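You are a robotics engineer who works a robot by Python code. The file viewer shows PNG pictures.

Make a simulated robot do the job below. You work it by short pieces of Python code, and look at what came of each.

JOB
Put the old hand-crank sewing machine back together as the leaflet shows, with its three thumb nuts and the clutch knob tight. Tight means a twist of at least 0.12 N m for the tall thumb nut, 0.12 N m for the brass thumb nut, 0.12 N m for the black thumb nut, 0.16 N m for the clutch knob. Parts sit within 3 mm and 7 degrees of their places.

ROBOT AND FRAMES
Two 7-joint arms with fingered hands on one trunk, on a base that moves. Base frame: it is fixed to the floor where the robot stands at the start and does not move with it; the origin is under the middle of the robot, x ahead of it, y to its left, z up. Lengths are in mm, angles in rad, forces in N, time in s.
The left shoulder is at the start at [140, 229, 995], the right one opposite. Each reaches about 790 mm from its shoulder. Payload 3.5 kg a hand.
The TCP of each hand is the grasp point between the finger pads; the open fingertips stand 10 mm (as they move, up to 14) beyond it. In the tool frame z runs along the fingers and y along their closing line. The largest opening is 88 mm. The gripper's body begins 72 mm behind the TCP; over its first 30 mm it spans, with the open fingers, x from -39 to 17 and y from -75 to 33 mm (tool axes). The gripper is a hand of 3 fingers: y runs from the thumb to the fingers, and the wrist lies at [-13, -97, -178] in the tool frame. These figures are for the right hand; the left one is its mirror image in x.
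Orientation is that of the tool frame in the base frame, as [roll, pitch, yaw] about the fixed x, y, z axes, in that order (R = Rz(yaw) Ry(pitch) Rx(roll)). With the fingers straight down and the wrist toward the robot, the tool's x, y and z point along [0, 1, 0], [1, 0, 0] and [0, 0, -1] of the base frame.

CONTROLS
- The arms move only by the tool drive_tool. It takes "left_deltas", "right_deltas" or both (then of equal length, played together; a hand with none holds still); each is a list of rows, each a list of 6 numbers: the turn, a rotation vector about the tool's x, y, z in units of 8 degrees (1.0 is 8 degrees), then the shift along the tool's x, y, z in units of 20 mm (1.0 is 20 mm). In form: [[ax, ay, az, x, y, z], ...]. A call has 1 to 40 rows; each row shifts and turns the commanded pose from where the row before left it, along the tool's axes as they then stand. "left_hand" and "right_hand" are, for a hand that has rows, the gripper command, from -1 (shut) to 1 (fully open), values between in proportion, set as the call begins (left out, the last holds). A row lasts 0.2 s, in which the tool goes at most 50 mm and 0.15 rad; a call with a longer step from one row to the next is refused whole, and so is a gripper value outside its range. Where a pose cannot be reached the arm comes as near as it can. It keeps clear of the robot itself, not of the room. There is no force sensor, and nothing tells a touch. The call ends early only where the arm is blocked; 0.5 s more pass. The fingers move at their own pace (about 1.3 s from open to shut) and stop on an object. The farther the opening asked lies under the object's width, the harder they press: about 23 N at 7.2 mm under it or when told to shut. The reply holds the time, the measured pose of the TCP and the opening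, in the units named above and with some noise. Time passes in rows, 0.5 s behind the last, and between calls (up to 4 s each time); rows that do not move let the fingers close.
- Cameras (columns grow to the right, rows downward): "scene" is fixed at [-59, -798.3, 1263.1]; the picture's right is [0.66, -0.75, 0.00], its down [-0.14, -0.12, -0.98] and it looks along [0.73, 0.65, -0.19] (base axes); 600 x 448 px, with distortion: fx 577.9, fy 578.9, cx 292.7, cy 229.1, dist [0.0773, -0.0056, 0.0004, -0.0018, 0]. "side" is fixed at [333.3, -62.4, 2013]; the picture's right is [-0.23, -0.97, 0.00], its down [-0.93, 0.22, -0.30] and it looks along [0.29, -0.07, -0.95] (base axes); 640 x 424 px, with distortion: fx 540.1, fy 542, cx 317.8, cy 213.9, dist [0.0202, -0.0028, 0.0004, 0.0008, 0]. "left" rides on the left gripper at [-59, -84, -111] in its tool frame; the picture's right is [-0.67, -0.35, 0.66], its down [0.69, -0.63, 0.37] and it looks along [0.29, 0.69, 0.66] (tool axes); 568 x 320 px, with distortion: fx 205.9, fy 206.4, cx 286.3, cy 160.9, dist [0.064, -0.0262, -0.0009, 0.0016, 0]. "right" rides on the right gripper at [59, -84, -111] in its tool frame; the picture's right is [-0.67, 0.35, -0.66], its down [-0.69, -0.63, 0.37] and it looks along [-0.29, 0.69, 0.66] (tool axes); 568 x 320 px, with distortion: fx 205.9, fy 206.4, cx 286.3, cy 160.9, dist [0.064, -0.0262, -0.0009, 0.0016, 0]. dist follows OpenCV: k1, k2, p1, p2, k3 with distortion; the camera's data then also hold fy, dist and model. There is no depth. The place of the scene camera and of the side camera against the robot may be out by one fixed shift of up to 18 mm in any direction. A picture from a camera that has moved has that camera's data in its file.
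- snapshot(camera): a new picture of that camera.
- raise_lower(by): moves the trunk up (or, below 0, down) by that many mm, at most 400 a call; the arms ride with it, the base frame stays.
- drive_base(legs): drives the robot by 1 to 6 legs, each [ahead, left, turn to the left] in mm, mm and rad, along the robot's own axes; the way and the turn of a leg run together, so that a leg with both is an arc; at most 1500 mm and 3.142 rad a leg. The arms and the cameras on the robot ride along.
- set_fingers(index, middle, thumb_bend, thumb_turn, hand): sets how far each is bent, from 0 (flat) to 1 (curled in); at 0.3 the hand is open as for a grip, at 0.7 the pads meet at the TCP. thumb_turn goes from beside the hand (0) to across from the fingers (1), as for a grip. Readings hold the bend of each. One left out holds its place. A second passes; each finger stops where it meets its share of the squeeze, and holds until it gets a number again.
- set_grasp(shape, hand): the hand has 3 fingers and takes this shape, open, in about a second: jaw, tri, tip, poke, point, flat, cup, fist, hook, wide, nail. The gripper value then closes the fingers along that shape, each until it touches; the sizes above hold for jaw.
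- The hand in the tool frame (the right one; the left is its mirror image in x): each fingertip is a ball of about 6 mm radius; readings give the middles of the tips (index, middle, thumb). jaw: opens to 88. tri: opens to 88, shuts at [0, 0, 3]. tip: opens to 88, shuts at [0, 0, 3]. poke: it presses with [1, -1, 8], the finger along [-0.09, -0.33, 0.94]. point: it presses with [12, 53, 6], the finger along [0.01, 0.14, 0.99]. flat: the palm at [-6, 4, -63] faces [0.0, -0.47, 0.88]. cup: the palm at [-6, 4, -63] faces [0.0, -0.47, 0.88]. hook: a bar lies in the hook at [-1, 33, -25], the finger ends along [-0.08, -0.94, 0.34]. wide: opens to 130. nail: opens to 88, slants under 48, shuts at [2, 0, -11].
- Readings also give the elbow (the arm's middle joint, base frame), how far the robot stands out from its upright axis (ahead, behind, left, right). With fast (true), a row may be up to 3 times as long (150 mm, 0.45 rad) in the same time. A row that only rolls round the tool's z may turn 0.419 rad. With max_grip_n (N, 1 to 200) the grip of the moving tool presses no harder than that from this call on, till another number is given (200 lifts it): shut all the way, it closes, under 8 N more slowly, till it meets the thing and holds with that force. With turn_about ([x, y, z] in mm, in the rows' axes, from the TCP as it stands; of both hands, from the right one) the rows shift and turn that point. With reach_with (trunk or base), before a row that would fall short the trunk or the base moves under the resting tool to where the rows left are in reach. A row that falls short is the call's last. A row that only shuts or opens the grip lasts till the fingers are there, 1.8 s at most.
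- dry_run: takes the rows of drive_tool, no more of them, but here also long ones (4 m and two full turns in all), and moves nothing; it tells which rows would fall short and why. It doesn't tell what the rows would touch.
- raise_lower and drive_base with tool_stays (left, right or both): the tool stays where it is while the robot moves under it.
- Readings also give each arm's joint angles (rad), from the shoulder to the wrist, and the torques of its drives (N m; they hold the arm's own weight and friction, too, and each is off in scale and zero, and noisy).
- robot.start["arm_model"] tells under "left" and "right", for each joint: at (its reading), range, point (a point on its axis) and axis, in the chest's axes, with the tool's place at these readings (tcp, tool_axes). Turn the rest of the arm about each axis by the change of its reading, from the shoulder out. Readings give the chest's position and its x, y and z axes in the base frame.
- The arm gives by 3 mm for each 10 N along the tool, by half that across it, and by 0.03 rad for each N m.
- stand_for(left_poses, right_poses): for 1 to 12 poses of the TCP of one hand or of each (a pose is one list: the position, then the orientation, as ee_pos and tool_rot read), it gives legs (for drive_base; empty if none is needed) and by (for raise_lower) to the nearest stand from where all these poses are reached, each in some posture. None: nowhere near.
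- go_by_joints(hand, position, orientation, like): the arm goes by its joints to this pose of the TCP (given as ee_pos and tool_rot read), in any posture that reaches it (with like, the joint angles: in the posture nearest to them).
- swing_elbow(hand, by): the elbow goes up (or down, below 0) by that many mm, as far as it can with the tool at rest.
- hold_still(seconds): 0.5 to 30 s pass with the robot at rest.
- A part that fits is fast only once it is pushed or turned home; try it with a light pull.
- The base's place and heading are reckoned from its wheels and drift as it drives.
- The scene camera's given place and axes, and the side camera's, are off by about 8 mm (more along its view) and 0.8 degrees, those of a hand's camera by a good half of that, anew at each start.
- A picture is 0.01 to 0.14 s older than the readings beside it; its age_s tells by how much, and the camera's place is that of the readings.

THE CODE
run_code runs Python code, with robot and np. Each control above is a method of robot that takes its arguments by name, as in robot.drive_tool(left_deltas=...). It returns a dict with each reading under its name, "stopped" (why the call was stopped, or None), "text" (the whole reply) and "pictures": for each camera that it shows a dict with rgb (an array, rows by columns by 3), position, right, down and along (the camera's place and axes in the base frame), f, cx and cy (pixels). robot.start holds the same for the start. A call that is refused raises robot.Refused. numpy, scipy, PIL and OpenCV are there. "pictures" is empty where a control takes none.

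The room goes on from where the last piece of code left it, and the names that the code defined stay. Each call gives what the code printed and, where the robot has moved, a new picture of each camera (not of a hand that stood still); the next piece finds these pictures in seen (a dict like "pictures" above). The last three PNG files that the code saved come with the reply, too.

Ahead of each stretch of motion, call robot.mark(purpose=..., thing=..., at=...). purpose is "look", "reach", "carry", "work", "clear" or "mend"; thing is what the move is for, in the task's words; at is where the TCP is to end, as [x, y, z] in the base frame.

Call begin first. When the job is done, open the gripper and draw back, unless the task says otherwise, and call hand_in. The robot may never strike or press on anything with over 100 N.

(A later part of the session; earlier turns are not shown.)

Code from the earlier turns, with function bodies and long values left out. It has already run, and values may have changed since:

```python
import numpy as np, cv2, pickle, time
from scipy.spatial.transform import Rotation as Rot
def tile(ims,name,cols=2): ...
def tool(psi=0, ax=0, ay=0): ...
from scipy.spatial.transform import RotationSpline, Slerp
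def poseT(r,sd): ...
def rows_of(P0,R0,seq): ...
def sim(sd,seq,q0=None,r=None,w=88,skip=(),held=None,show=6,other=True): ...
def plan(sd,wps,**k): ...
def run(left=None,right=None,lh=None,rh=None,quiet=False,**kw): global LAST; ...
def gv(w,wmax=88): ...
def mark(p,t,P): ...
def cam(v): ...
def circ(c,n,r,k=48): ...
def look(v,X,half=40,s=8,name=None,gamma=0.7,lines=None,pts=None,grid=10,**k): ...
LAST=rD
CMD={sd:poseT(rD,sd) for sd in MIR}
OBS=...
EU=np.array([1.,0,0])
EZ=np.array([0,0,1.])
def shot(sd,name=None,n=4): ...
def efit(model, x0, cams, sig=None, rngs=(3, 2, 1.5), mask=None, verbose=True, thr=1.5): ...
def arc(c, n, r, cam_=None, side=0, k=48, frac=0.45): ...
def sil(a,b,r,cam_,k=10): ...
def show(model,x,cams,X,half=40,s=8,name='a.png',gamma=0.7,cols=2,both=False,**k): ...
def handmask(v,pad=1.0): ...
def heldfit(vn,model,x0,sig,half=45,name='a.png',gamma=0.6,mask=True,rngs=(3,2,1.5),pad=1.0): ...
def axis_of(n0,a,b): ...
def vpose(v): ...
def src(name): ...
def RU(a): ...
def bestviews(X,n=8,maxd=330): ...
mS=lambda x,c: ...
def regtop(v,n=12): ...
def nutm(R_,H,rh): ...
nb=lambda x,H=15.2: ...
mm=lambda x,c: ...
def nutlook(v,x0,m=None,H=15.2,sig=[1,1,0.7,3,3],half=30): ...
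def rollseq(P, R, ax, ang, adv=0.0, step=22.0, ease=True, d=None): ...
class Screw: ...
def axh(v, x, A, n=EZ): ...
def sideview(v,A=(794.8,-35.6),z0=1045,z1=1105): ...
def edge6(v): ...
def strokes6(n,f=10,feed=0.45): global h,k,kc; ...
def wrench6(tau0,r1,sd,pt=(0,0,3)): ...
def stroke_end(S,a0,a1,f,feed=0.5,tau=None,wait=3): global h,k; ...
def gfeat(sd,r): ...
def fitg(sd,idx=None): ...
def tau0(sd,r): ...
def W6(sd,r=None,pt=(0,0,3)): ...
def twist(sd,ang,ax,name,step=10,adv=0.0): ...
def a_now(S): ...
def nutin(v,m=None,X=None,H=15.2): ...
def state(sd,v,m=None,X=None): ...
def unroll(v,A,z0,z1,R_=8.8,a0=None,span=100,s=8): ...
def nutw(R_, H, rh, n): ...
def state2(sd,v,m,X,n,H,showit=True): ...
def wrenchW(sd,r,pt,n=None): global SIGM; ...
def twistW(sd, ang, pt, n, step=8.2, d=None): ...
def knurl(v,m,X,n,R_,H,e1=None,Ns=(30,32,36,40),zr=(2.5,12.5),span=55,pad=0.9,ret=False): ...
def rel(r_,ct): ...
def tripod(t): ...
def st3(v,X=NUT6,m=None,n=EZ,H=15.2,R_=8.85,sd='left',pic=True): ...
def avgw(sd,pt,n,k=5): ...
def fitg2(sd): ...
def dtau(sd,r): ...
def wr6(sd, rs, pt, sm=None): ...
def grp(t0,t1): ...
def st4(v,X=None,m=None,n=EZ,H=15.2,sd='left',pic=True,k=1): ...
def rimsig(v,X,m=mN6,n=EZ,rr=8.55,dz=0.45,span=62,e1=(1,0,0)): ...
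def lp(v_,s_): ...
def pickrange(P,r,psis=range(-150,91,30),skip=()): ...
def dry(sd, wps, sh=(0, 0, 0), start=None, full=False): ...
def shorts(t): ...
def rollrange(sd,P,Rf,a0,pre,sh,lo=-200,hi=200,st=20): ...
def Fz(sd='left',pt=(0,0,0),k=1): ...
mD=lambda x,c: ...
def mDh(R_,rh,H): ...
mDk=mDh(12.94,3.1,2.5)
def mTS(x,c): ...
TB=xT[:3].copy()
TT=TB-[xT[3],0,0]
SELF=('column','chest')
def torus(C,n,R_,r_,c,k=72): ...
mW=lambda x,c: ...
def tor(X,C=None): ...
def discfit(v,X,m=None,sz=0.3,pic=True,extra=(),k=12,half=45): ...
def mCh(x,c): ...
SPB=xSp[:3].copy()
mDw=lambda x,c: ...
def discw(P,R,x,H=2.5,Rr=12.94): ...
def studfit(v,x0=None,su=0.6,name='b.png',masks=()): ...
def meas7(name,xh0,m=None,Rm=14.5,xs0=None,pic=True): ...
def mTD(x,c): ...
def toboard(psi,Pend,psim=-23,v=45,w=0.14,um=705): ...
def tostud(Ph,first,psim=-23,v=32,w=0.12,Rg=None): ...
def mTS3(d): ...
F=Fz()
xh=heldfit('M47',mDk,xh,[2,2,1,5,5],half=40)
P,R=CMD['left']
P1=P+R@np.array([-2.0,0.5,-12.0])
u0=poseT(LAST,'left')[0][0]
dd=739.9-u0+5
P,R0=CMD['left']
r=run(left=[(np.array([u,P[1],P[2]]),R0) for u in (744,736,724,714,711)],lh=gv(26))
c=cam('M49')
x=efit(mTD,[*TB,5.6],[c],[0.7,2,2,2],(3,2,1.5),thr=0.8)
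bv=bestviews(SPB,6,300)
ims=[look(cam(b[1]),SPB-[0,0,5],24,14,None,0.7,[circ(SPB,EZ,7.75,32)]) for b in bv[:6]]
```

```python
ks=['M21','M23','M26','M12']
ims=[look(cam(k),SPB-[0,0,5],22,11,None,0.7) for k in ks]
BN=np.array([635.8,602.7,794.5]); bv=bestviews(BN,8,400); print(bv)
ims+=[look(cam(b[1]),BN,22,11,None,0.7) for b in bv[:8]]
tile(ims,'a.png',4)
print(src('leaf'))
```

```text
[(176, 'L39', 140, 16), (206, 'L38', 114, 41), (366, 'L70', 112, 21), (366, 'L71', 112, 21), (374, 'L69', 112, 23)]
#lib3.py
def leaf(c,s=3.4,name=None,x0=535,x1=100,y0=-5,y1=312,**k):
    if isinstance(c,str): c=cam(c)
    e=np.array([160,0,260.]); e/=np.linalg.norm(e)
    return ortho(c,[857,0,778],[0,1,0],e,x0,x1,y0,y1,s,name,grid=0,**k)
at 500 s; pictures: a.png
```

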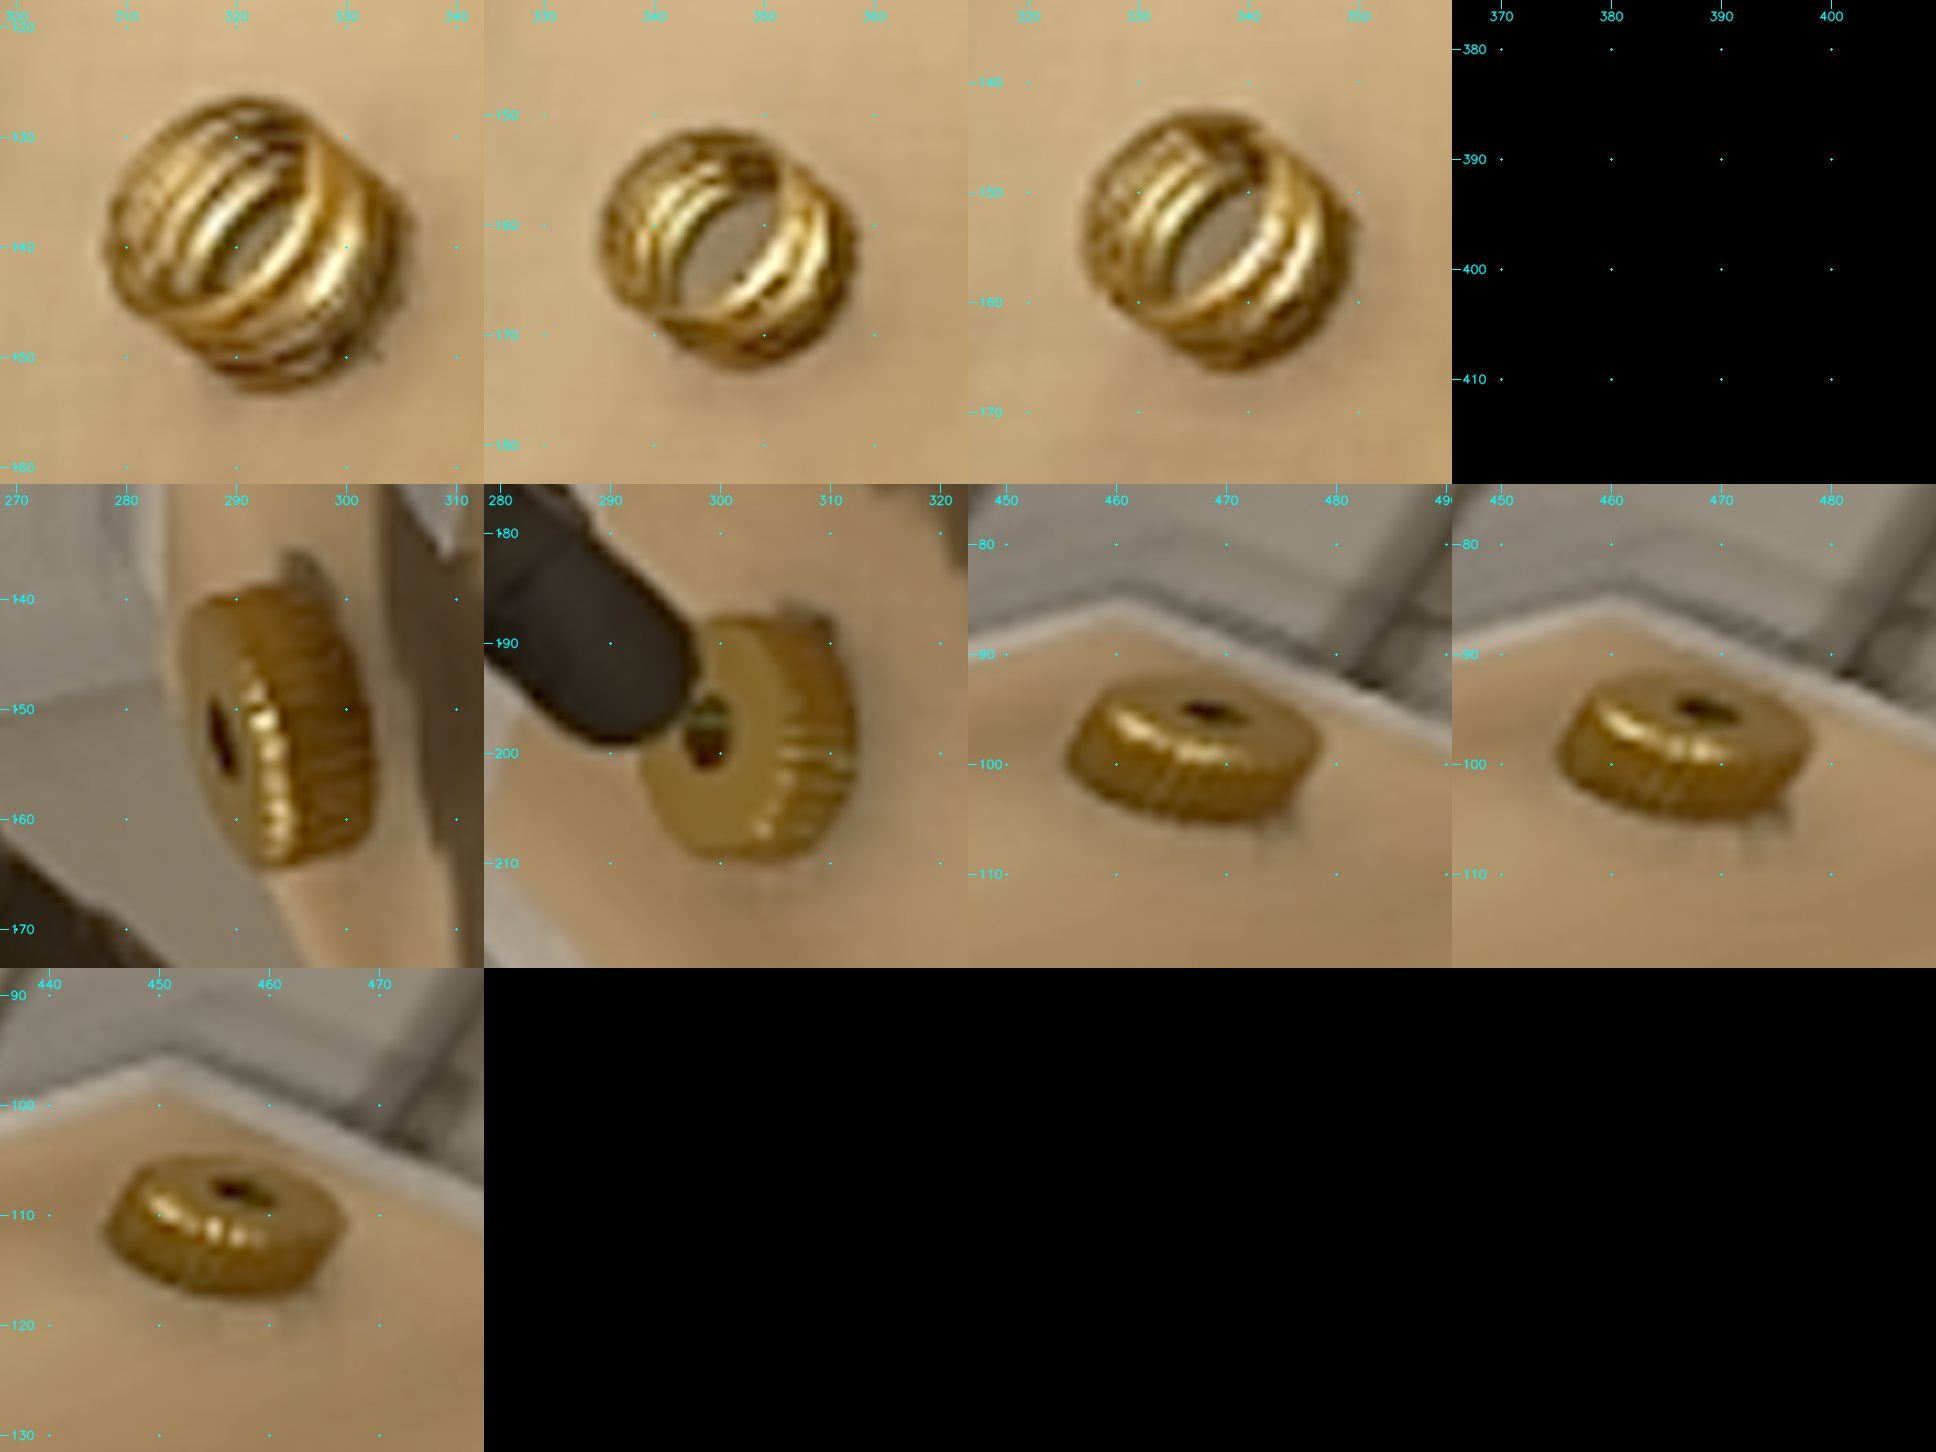

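```python
def toboard2(psi,Pend,v=45,w=0.14):
    P,R0=CMD['left']; Rm=tool(psi); sl=Slerp([0,1],Rot.from_matrix(np.array([R0,Rm])))
    Pend=np.array(Pend,float)
    wps=[(np.array([700,10,1018.]),sl(0.14).as_matrix()),(np.array([702,150,965.]),sl(0.55).as_matrix()),(Pend+[8,0,35],sl(0.96).as_matrix()),(Pend,Rm)]
    return plan('left',wps,v=v,w=w)
for psi in (-35,):
    Rn=tool(psi); Pn=SPB-Rn@np.array([1.5,0.5,-1.0]); 
    s_=toboard2(psi,Pn+[1,0.5,22])
    q,wo,Q=sim('left',s_,w=26,skip=SELF,show=6); sim('left',[(Pn,Rn)],q0=q,w=26,skip=SELF,show=6)
    t=robot.dry_run(left_deltas=rows_of(*CMD['left'],s_+[(Pn,Rn)]))['text'].split('\n')[0]; print(len(s_),t)
if 'every row' in t and min(x[0] for x in wo.values())>5:
    mark('reach','brass spring',Pn)
    r=run(left=s_)
    shot('left','M50',12); c=cam('M50'); c['mask']=handmask('M50',0.9)
    xS=efit(mS,[*SPB,7.75,788.1],[c],[3,3,0.3,0.2,0.3],(3,2,1.5)); P,R=vpose('M50'); print(R.T@(xS[:3]-P))
    show(mS,xS,[c],xS[:3],30,12,'a.png',0.7,both=True)
```

```text
left 18 rows ikerr 0.0 q [-0.07  0.26 -0.24  2.3   0.89 -1.71  0.34] elbow [324. 346. 890.] | tips/tspring 11@17, tips/tens 13@0, fingers/tspring 17@17, fingers/tens 17@0, fingers/wheel 18@17, tips/wheel 19@17
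left 1 rows ikerr 0.0 q [-0.1   0.26 -0.26  2.24  0.83 -1.6   0.27] elbow [314. 346. 891.] | tips/table 2@0, tips/tspring 3@0, fingers/tspring 5@0, fingers/table 7@0, fingers/wheel 10@0, tips/wheel 20@0
18 every row is in reach
NOTE ["left joints allow a turn about the tool's z of: [5.061, -0.698]"]
left P [639.9 183.5 822. ] err [-2.8  1.9  1.2] rot [ 0.1  0.1 -0.2] w 26.5 q [-0.09  0.23 -0.22  2.32  0.89 -1.74  0.31] elb [317. 339. 887.] stop None
M50 ee-cmd [-2.8  1.9  1.2] cam-cmd [-2.7  2.7  0.7] rot [ 0.12  0.24 -0.12]
fit [644.05 181.22 799.71   7.8  788.2 ] +- [0.23 0.15 0.26 0.11 0.27] n 90 med px 0.24
[ 0.15  4.99 22.  ]
at 504 s; pictures: scene, left, side, a.png
```

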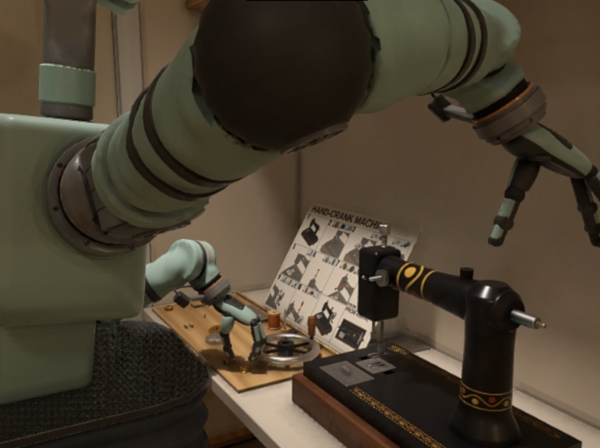

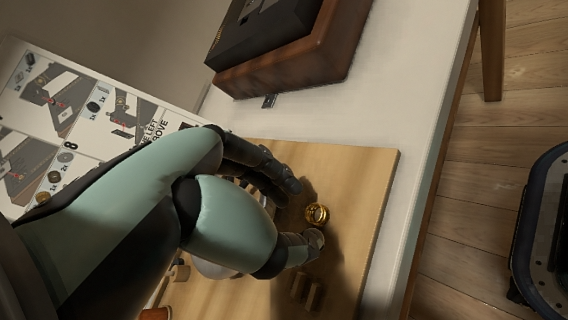

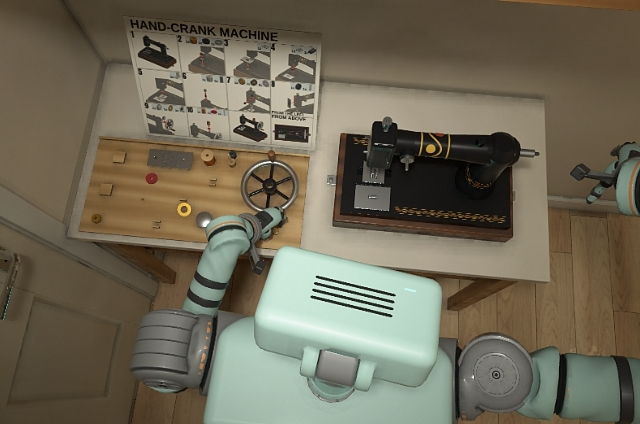

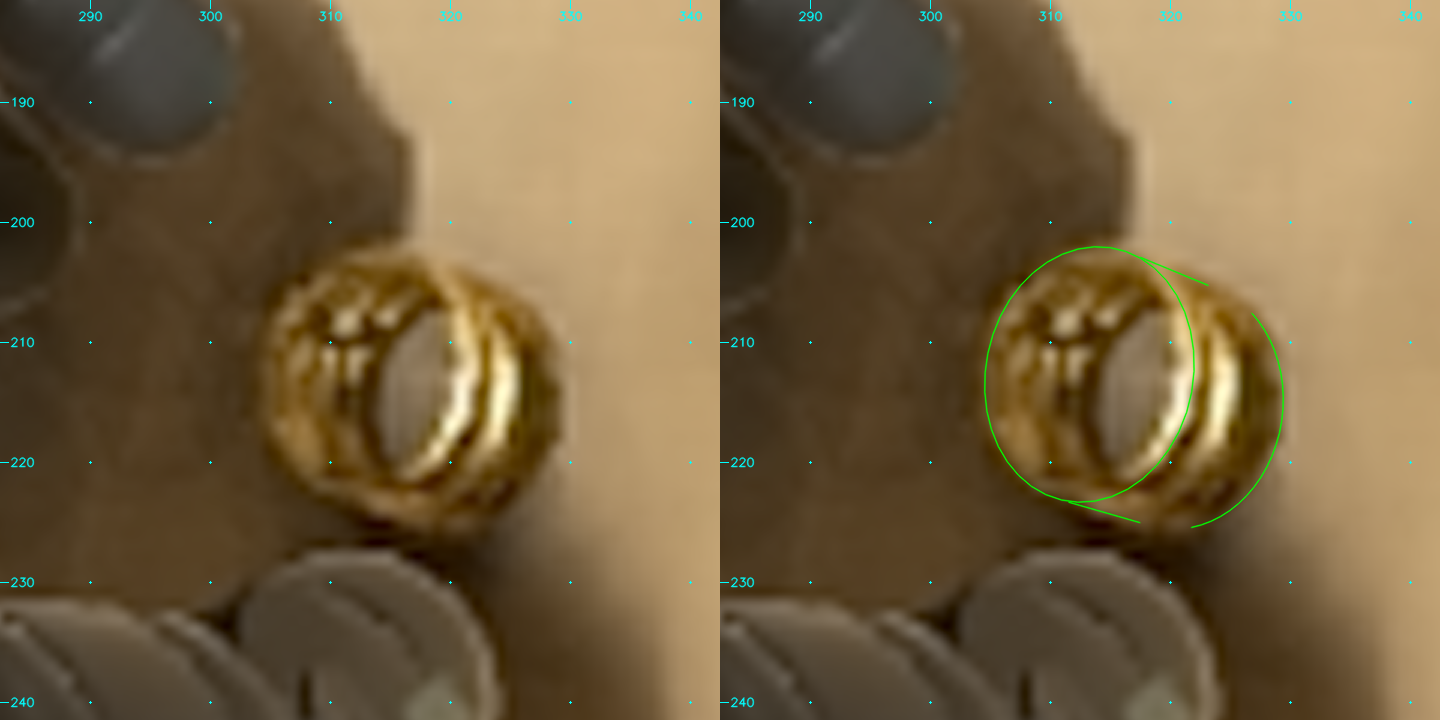

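```python
P,R=CMD['left']; Pv,Rv=vpose('M50')
d=Rv@np.array([0.15-1.8,4.99-0.4,22+0.8])
fr=[(0.6,0.15),(1,0.4),(1,0.68),(1,0.9),(1,1.0)]
r=run(left=[(P+d*np.array([a,a,f]),R) for a,f in fr])
print(LAST['left_fingertips'],Fz())
shot('left','M51',12); c=cam('M51'); c['mask']=handmask('M51',0.9)
xS=efit(mS,[*xS[:2],799.8,7.75,788.1],[c],[3,3,0.3,0.1,0.3],(3,2,1.5)); P,R=vpose('M51'); print(R.T@(xS[:3]-P))
show(mS,xS,[c],xS[:3],30,12,'a.png',0.7,both=True)
```

```text
NOTE ["left joints allow a turn about the tool's z of: [4.887, -0.524]"]
left P [643.3 177.6 798.9] err [-2.1 -0.1  0.9] rot [ 0.2  0.2 -0.2] w 26.5 q [-0.1   0.22 -0.26  2.24  0.82 -1.63  0.25] elb [311. 337. 890.] stop None
[[-5.1, 18.9, 2.8], [9.4, 19.1, 2.7], [0.2, -20.8, 2.2]] [ 0.7 -0.3 -0.4]
M51 ee-cmd [-2.1 -0.1  0.9] cam-cmd [-3.8  1.3  0. ] rot [ 0.16  0.28 -0.26]
fit [642.67 182.16 799.84   7.73 788.04] +- [0.27 0.21 0.26 0.09 0.28] n 58 med px 0.38
[ 3.25 -2.06 -1.38]
at 506 s; pictures: scene, left, side, a.png
```

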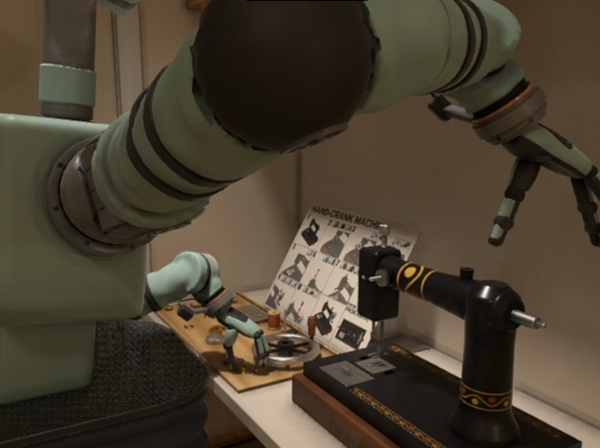

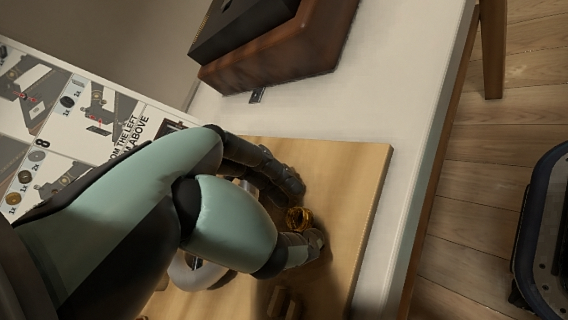

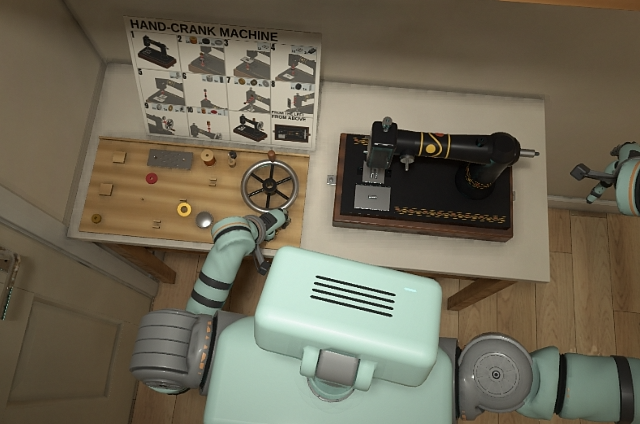

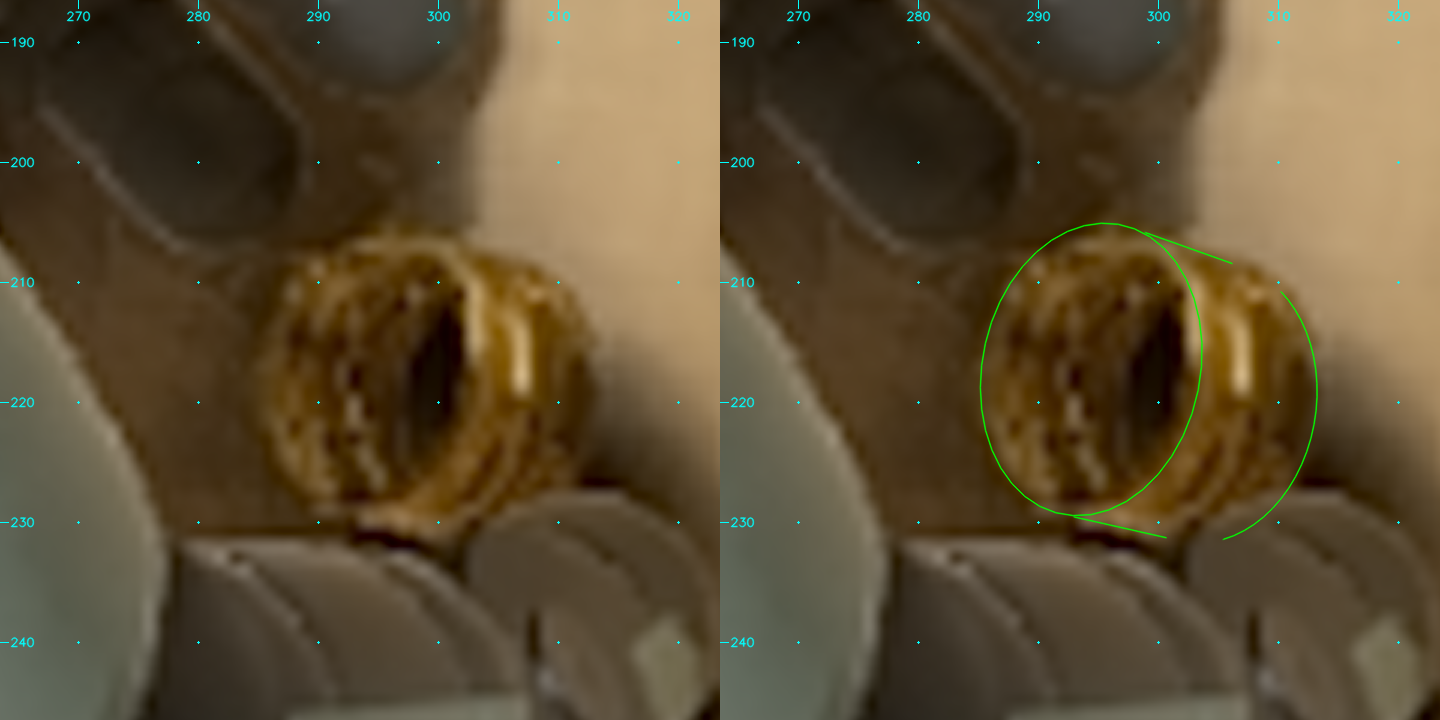

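```python
P,R=CMD['left']
d=R@np.array([1.8,-2.8,-0.3])
r=run(left=[(P+d,R),(P+d,R)],lh=-1,max_grip_n=5); print(LAST['left_fingertips'],Fz())
shot('left','M52',12); c=cam('M52'); c['mask']=handmask('M52',0.9)
xS=efit(mS,[*xS[:2],799.8,7.75,788.1],[c],[3,3,0.3,0.1,0.3],(3,2,1.5)); P,R=vpose('M52'); xin=R.T@(xS[:3]-P); print(xin)
show(mS,xS,[c],xS[:3],30,12,'a.png',0.7,both=True)
```

```text
NOTE ["left joints allow a turn about the tool's z of: [4.887, -0.698]"]
left P [642.4 178.9 800.5] err [-1.8 -1.9  2.2] rot [ 0.1  0.1 -0.2] w 7.8 q [-0.11  0.23 -0.25  2.25  0.83 -1.63  0.25] elb [310. 340. 890.] stop None
[[-6.1, 9.0, 4.3], [9.4, 9.0, 4.4], [-0.6, -13.6, 2.4]] [ 1.3 -0.8 -0.8]
M52 ee-cmd [-1.8 -1.9  2.2] cam-cmd [-1.2  0.2  1.2] rot [ 0.2   0.28 -0.27]
fit [643.66 182.14 799.82   7.75 788.08] +- [0.39 0.23 0.29 0.1  0.29] n 30 med px 0.28
[ 2.38 -0.46  0.18]
at 506 s; pictures: scene, left, side, a.png
```

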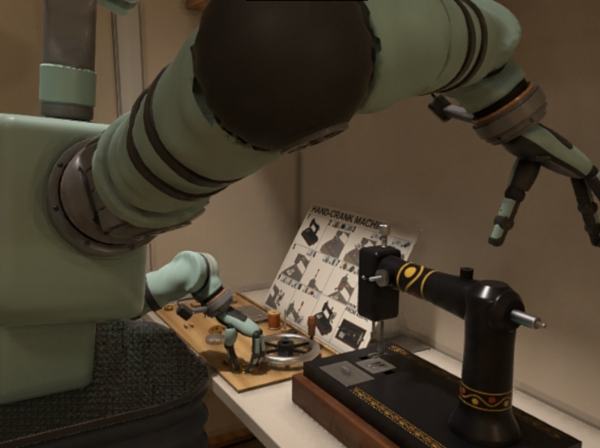

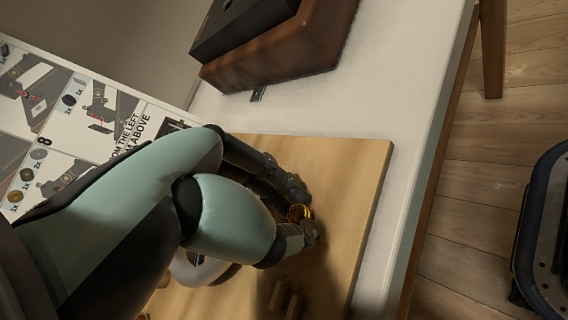

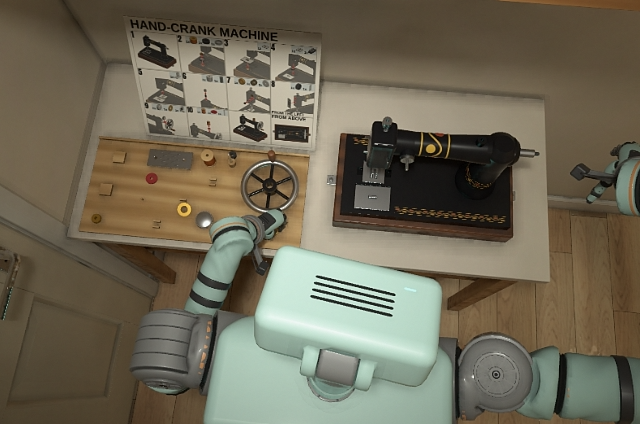

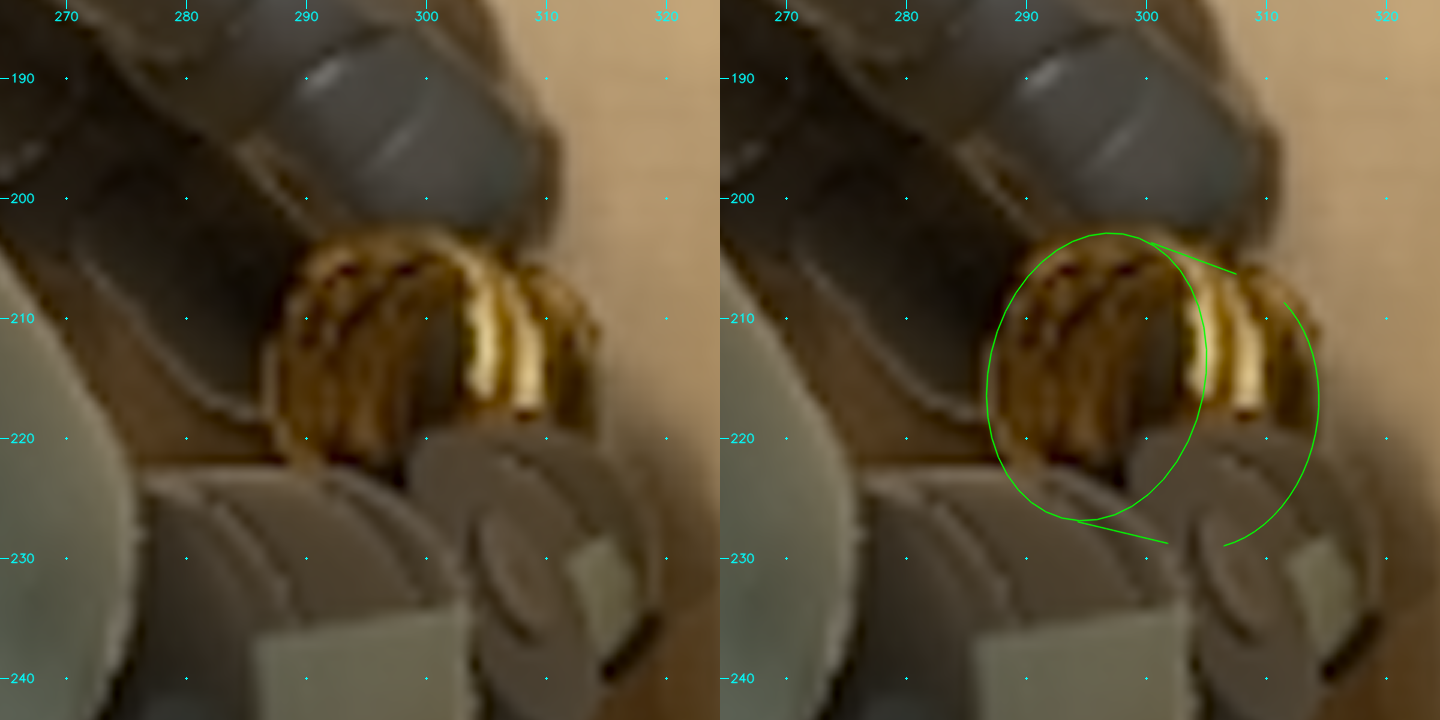

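```python
mark('carry','brass spring',TB+[-18,0,0])
P,R=CMD['left']
r=run(left=[(P+[0,0,3],R),(P+[0,0,9],R),(P+[0,0,14],R)])
print(LAST['left_fingertips'])
def mSh(x,c):
    n=axis_of(EZ,x[3],x[4]); x0=np.array(x[:3])
    return [circ(x0+0.6*n,n,7.75,40)]+sil(x0+1*n,x0+10.7*n,7.75,c,14)+[arc(x0+11.2*n,n,7.75,c,1,frac=0.35)]
shot('left','M53',12)
xh=heldfit('M53',mSh,[*xin,0,0],[2,2,0.6,6,6],half=30)
```

```text
NOTE ["left joints allow a turn about the tool's z of: [5.061, -0.698]"]
left P [642.3 180.6 812.8] err [-1.9 -0.1  0.5] rot [ 0.1  0.1 -0.2] w 9.0 q [-0.09  0.23 -0.24  2.29  0.86 -1.69  0.29] elb [318. 339. 890.] stop None
[[-5.5, 8.4, 2.5], [10.1, 8.2, 3.4], [0.1, -11.7, 1.9]]
M53 ee-cmd [-1.9 -0.1  0.5] cam-cmd [-3.   0.3  0.3] rot [ 0.22  0.16 -0.3 ]
fit [3.3  0.18 0.1  0.63 1.76] +- [0.46 0.83 0.59 3.12 5.21] n 25 med px 0.24
at 507 s; pictures: scene, left, side, a.png
```

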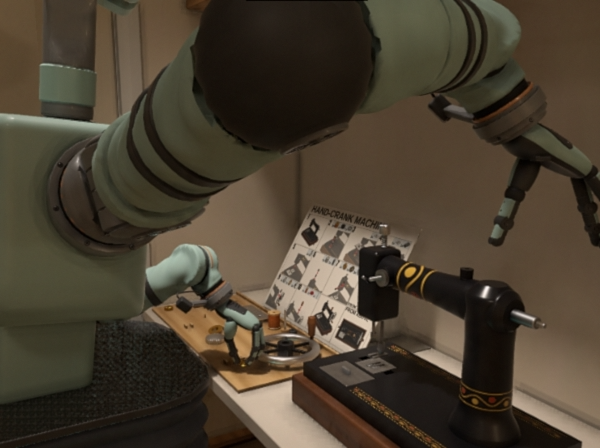

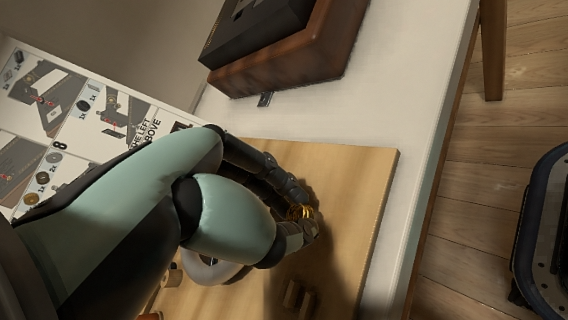

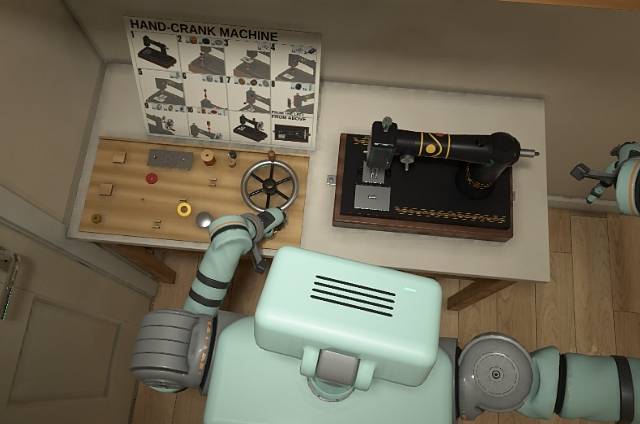

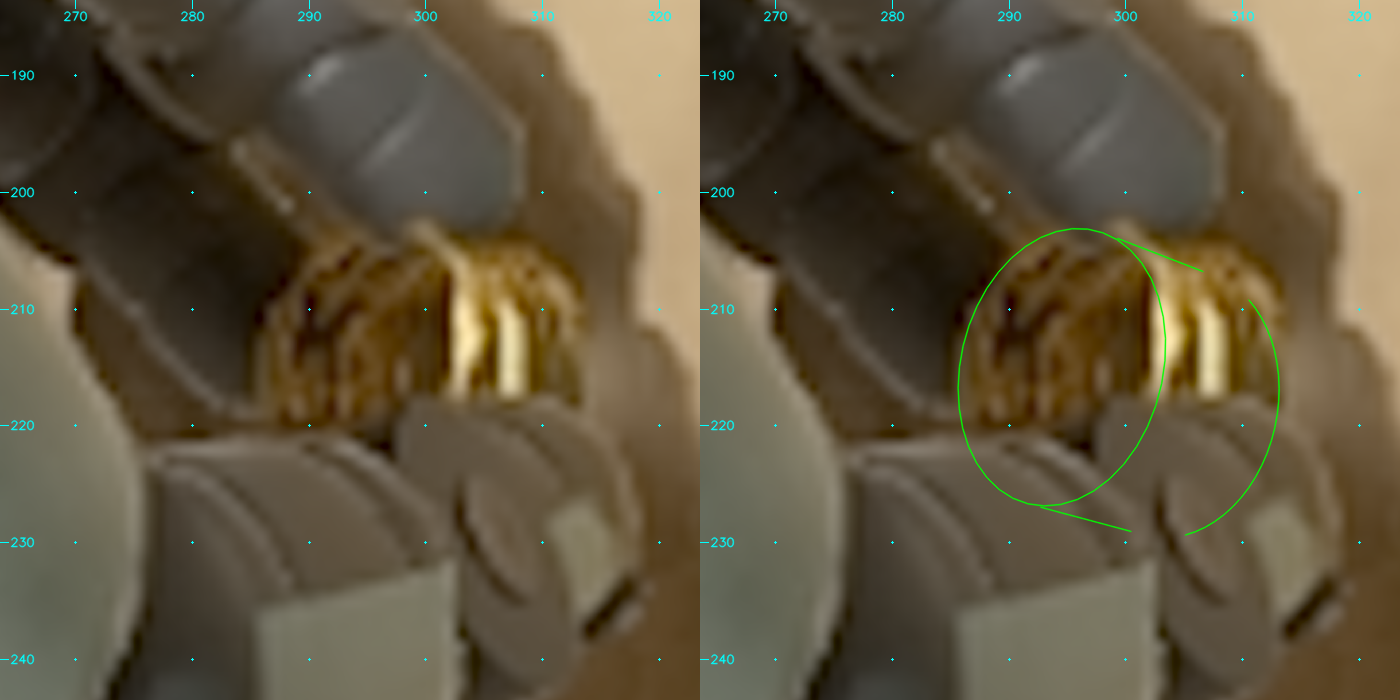

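```python
P,R0=CMD['left']
Rg=RU(-30); sl=Slerp([0,1],Rot.from_matrix(np.array([R0,Rg])))
Ph=TT-Rg@np.array([2.8,0.3,20.0])+[2.2,1.5,-0.3]
wps=[(P+[8,-2,38],sl(0.07).as_matrix()),(np.array([702,150,965.]),sl(0.5).as_matrix()),(np.array([697,5,1020.]),sl(0.89).as_matrix()),(Ph,Rg)]
s_=plan('left',wps,v=30,w=0.11)
q,wo,Q=sim('left',s_,w=9,skip=list(SELF)+['tspring'],show=6)
t=robot.dry_run(left_deltas=rows_of(*CMD['left'],s_))['text'].split('\n')[0]; print(len(s_),t)
if 'every row' in t and min(x[0] for x in wo.values())>3:
    r=run(left=s_); OBS.pop('tspring',None)
    mTS2=mTS3(5.7)
    shot('left','M54',12)
    xh=heldfit('M54',mSh,[2.8,0.2,0.1,0,0],[2,2,0.5,5,5],half=30)
    P,R=vpose('M54'); n=R@axis_of(EZ,xh[3],xh[4]); C=P+R@xh[:3]
    xs=studfit('M54',TB,masks=[circ(C+k*n,n,9,24) for k in (0,4,8,12)]); print(xs-C-11.7*n,LAST['left_fingertips'])
```

```text
left 24 rows ikerr 0.0 q [ 1.13  0.11 -1.2   2.    0.81 -2.21 -0.44] elbow [ 613.  220. 1033.] | tips/tens 9@23, fingers/tens 13@22, fingers/wheel 23@0, tips/wheel 24@0, tips/guide 29@21, tips/table 30@0
24 every row is in reach
NOTE ["left joints allow a turn about the tool's z of: [0.524, -2.618]"]
left P [ 706.7  -83.5 1022.8] err [-3.2 -2.2 -0.4] rot [-0.   0.2 -0.2] w 9.7 q [ 1.12  0.09 -1.21  2.01  0.82 -2.24 -0.41] elb [ 615.  217. 1030.] stop None
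M54 ee-cmd [-3.2 -2.2 -0.4] cam-cmd [-1.2 -1.5 -2.2] rot [ 0.09  0.1  -0.1 ]
fit [3.08 0.02 0.07 4.66 0.61] +- [0.39 0.74 0.49 2.66 4.6 ] n 24 med px 0.33
fit [ 754.77  -84.69 1024.32] +- [0.55 0.31 0.14] n 114 med px 0.24
[35.33  0.25  1.29] [[-5.5, 8.4, 2.5], [8.5, 9.4, 2.6], [0.1, -11.7, 1.9]]
at 513 s; pictures: scene, left, side, a.png, b.png
```

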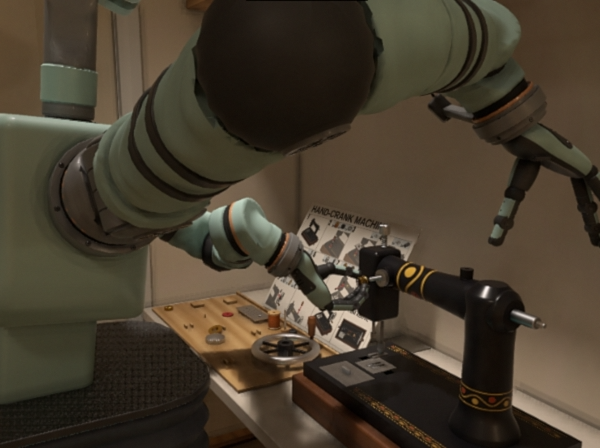

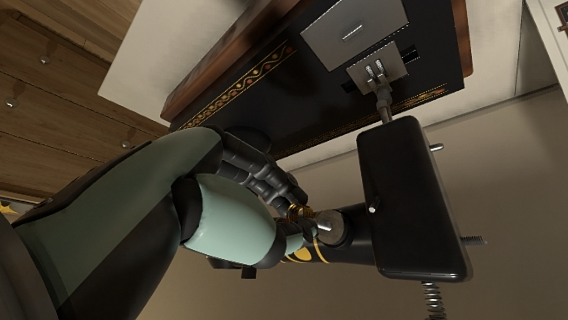

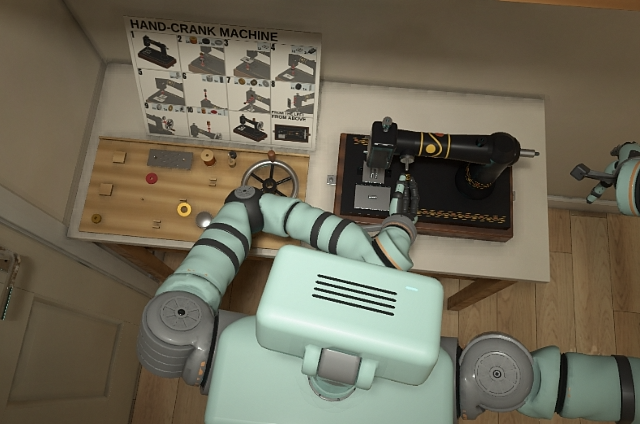

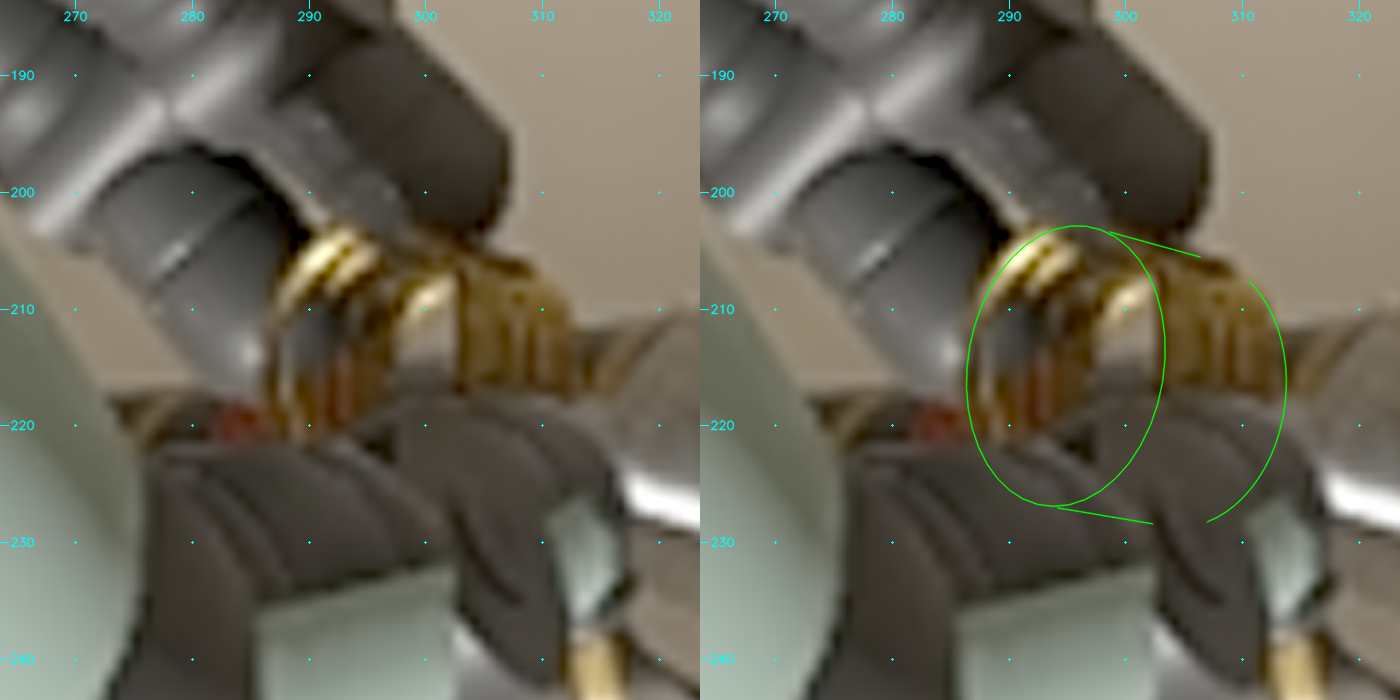

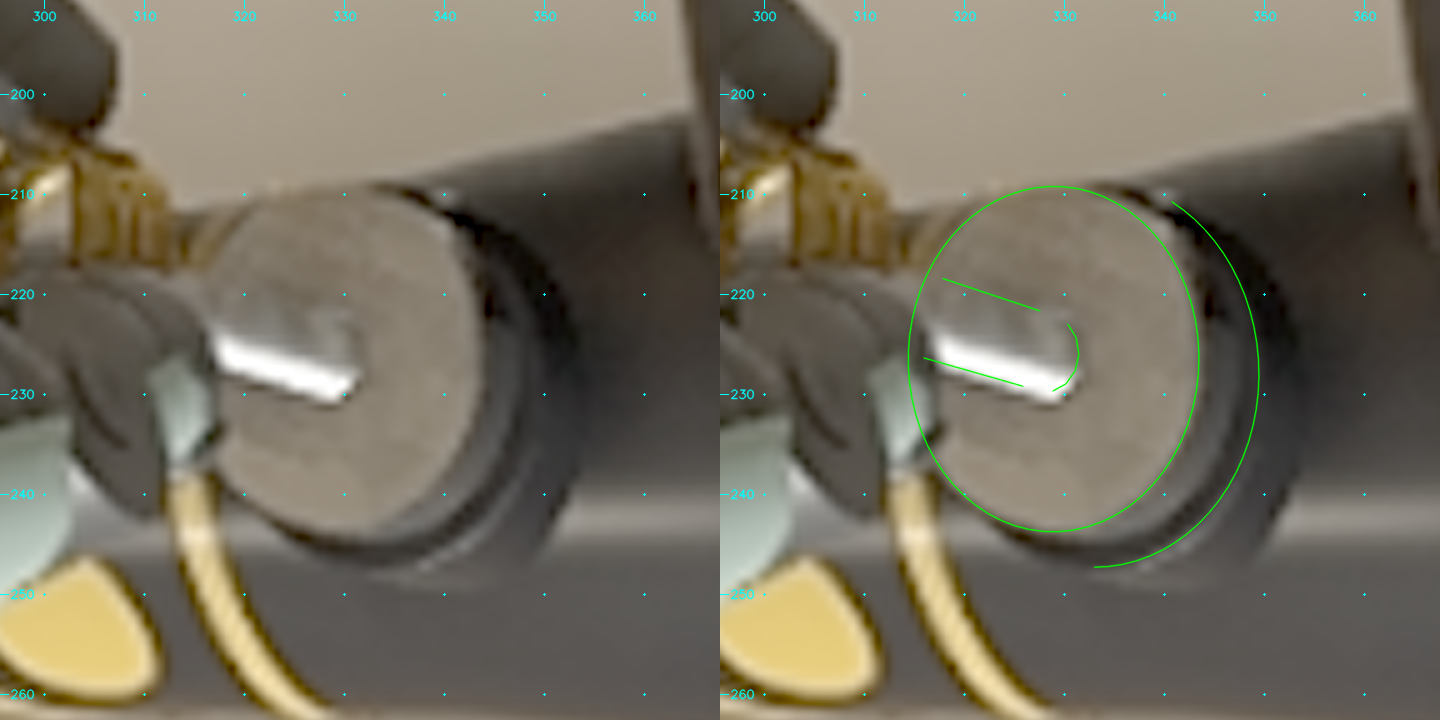

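```python
P,R=CMD['left']
r=run(left=[(P+[d,0.4,1.5],R) for d in (3.5,8,11.5,13.5)]); F=Fz(); print(F)
shot('left','M55',12)
xh=heldfit('M55',mSh,xh,[2,2,0.5,5,5],half=30)
P,R=vpose('M55'); n=R@axis_of(EZ,xh[3],xh[4]); C=P+R@xh[:3]
xs=studfit('M55',xs,masks=[circ(C+k*n,n,9,24) for k in (0,4,8,12)]); print(xs-C-11.7*n,LAST['left_fingertips'])
```

```text
NOTE ["left joints allow a turn about the tool's z of: [0.698, -2.618]"]
left P [ 717.5  -82.7 1025. ] err [-5.9 -1.8  0.3] rot [-0.   0.3 -0.2] w 9.9 q [ 1.15  0.12 -1.19  2.    0.82 -2.19 -0.44] elb [ 619.  224. 1038.] stop None
[-6.3  1.2  0.9]
M55 ee-cmd [-5.9 -1.8  0.3] cam-cmd [-4.7 -1.9  0.3] rot [-0.12  0.34 -0.21]
fit [ 4.5  -1.44  0.1   0.98  2.32] +- [0.38 0.58 0.49 2.3  3.81] n 28 med px 0.17
fit [ 754.54  -85.05 1023.97] +- [0.55 0.32 0.17] n 88 med px 0.21
[24.64  0.49 -4.82] [[-5.5, 8.4, 2.5], [8.5, 9.4, 2.6], [0.1, -11.7, 1.9]]
at 514 s; pictures: scene, left, side, a.png, b.png
```

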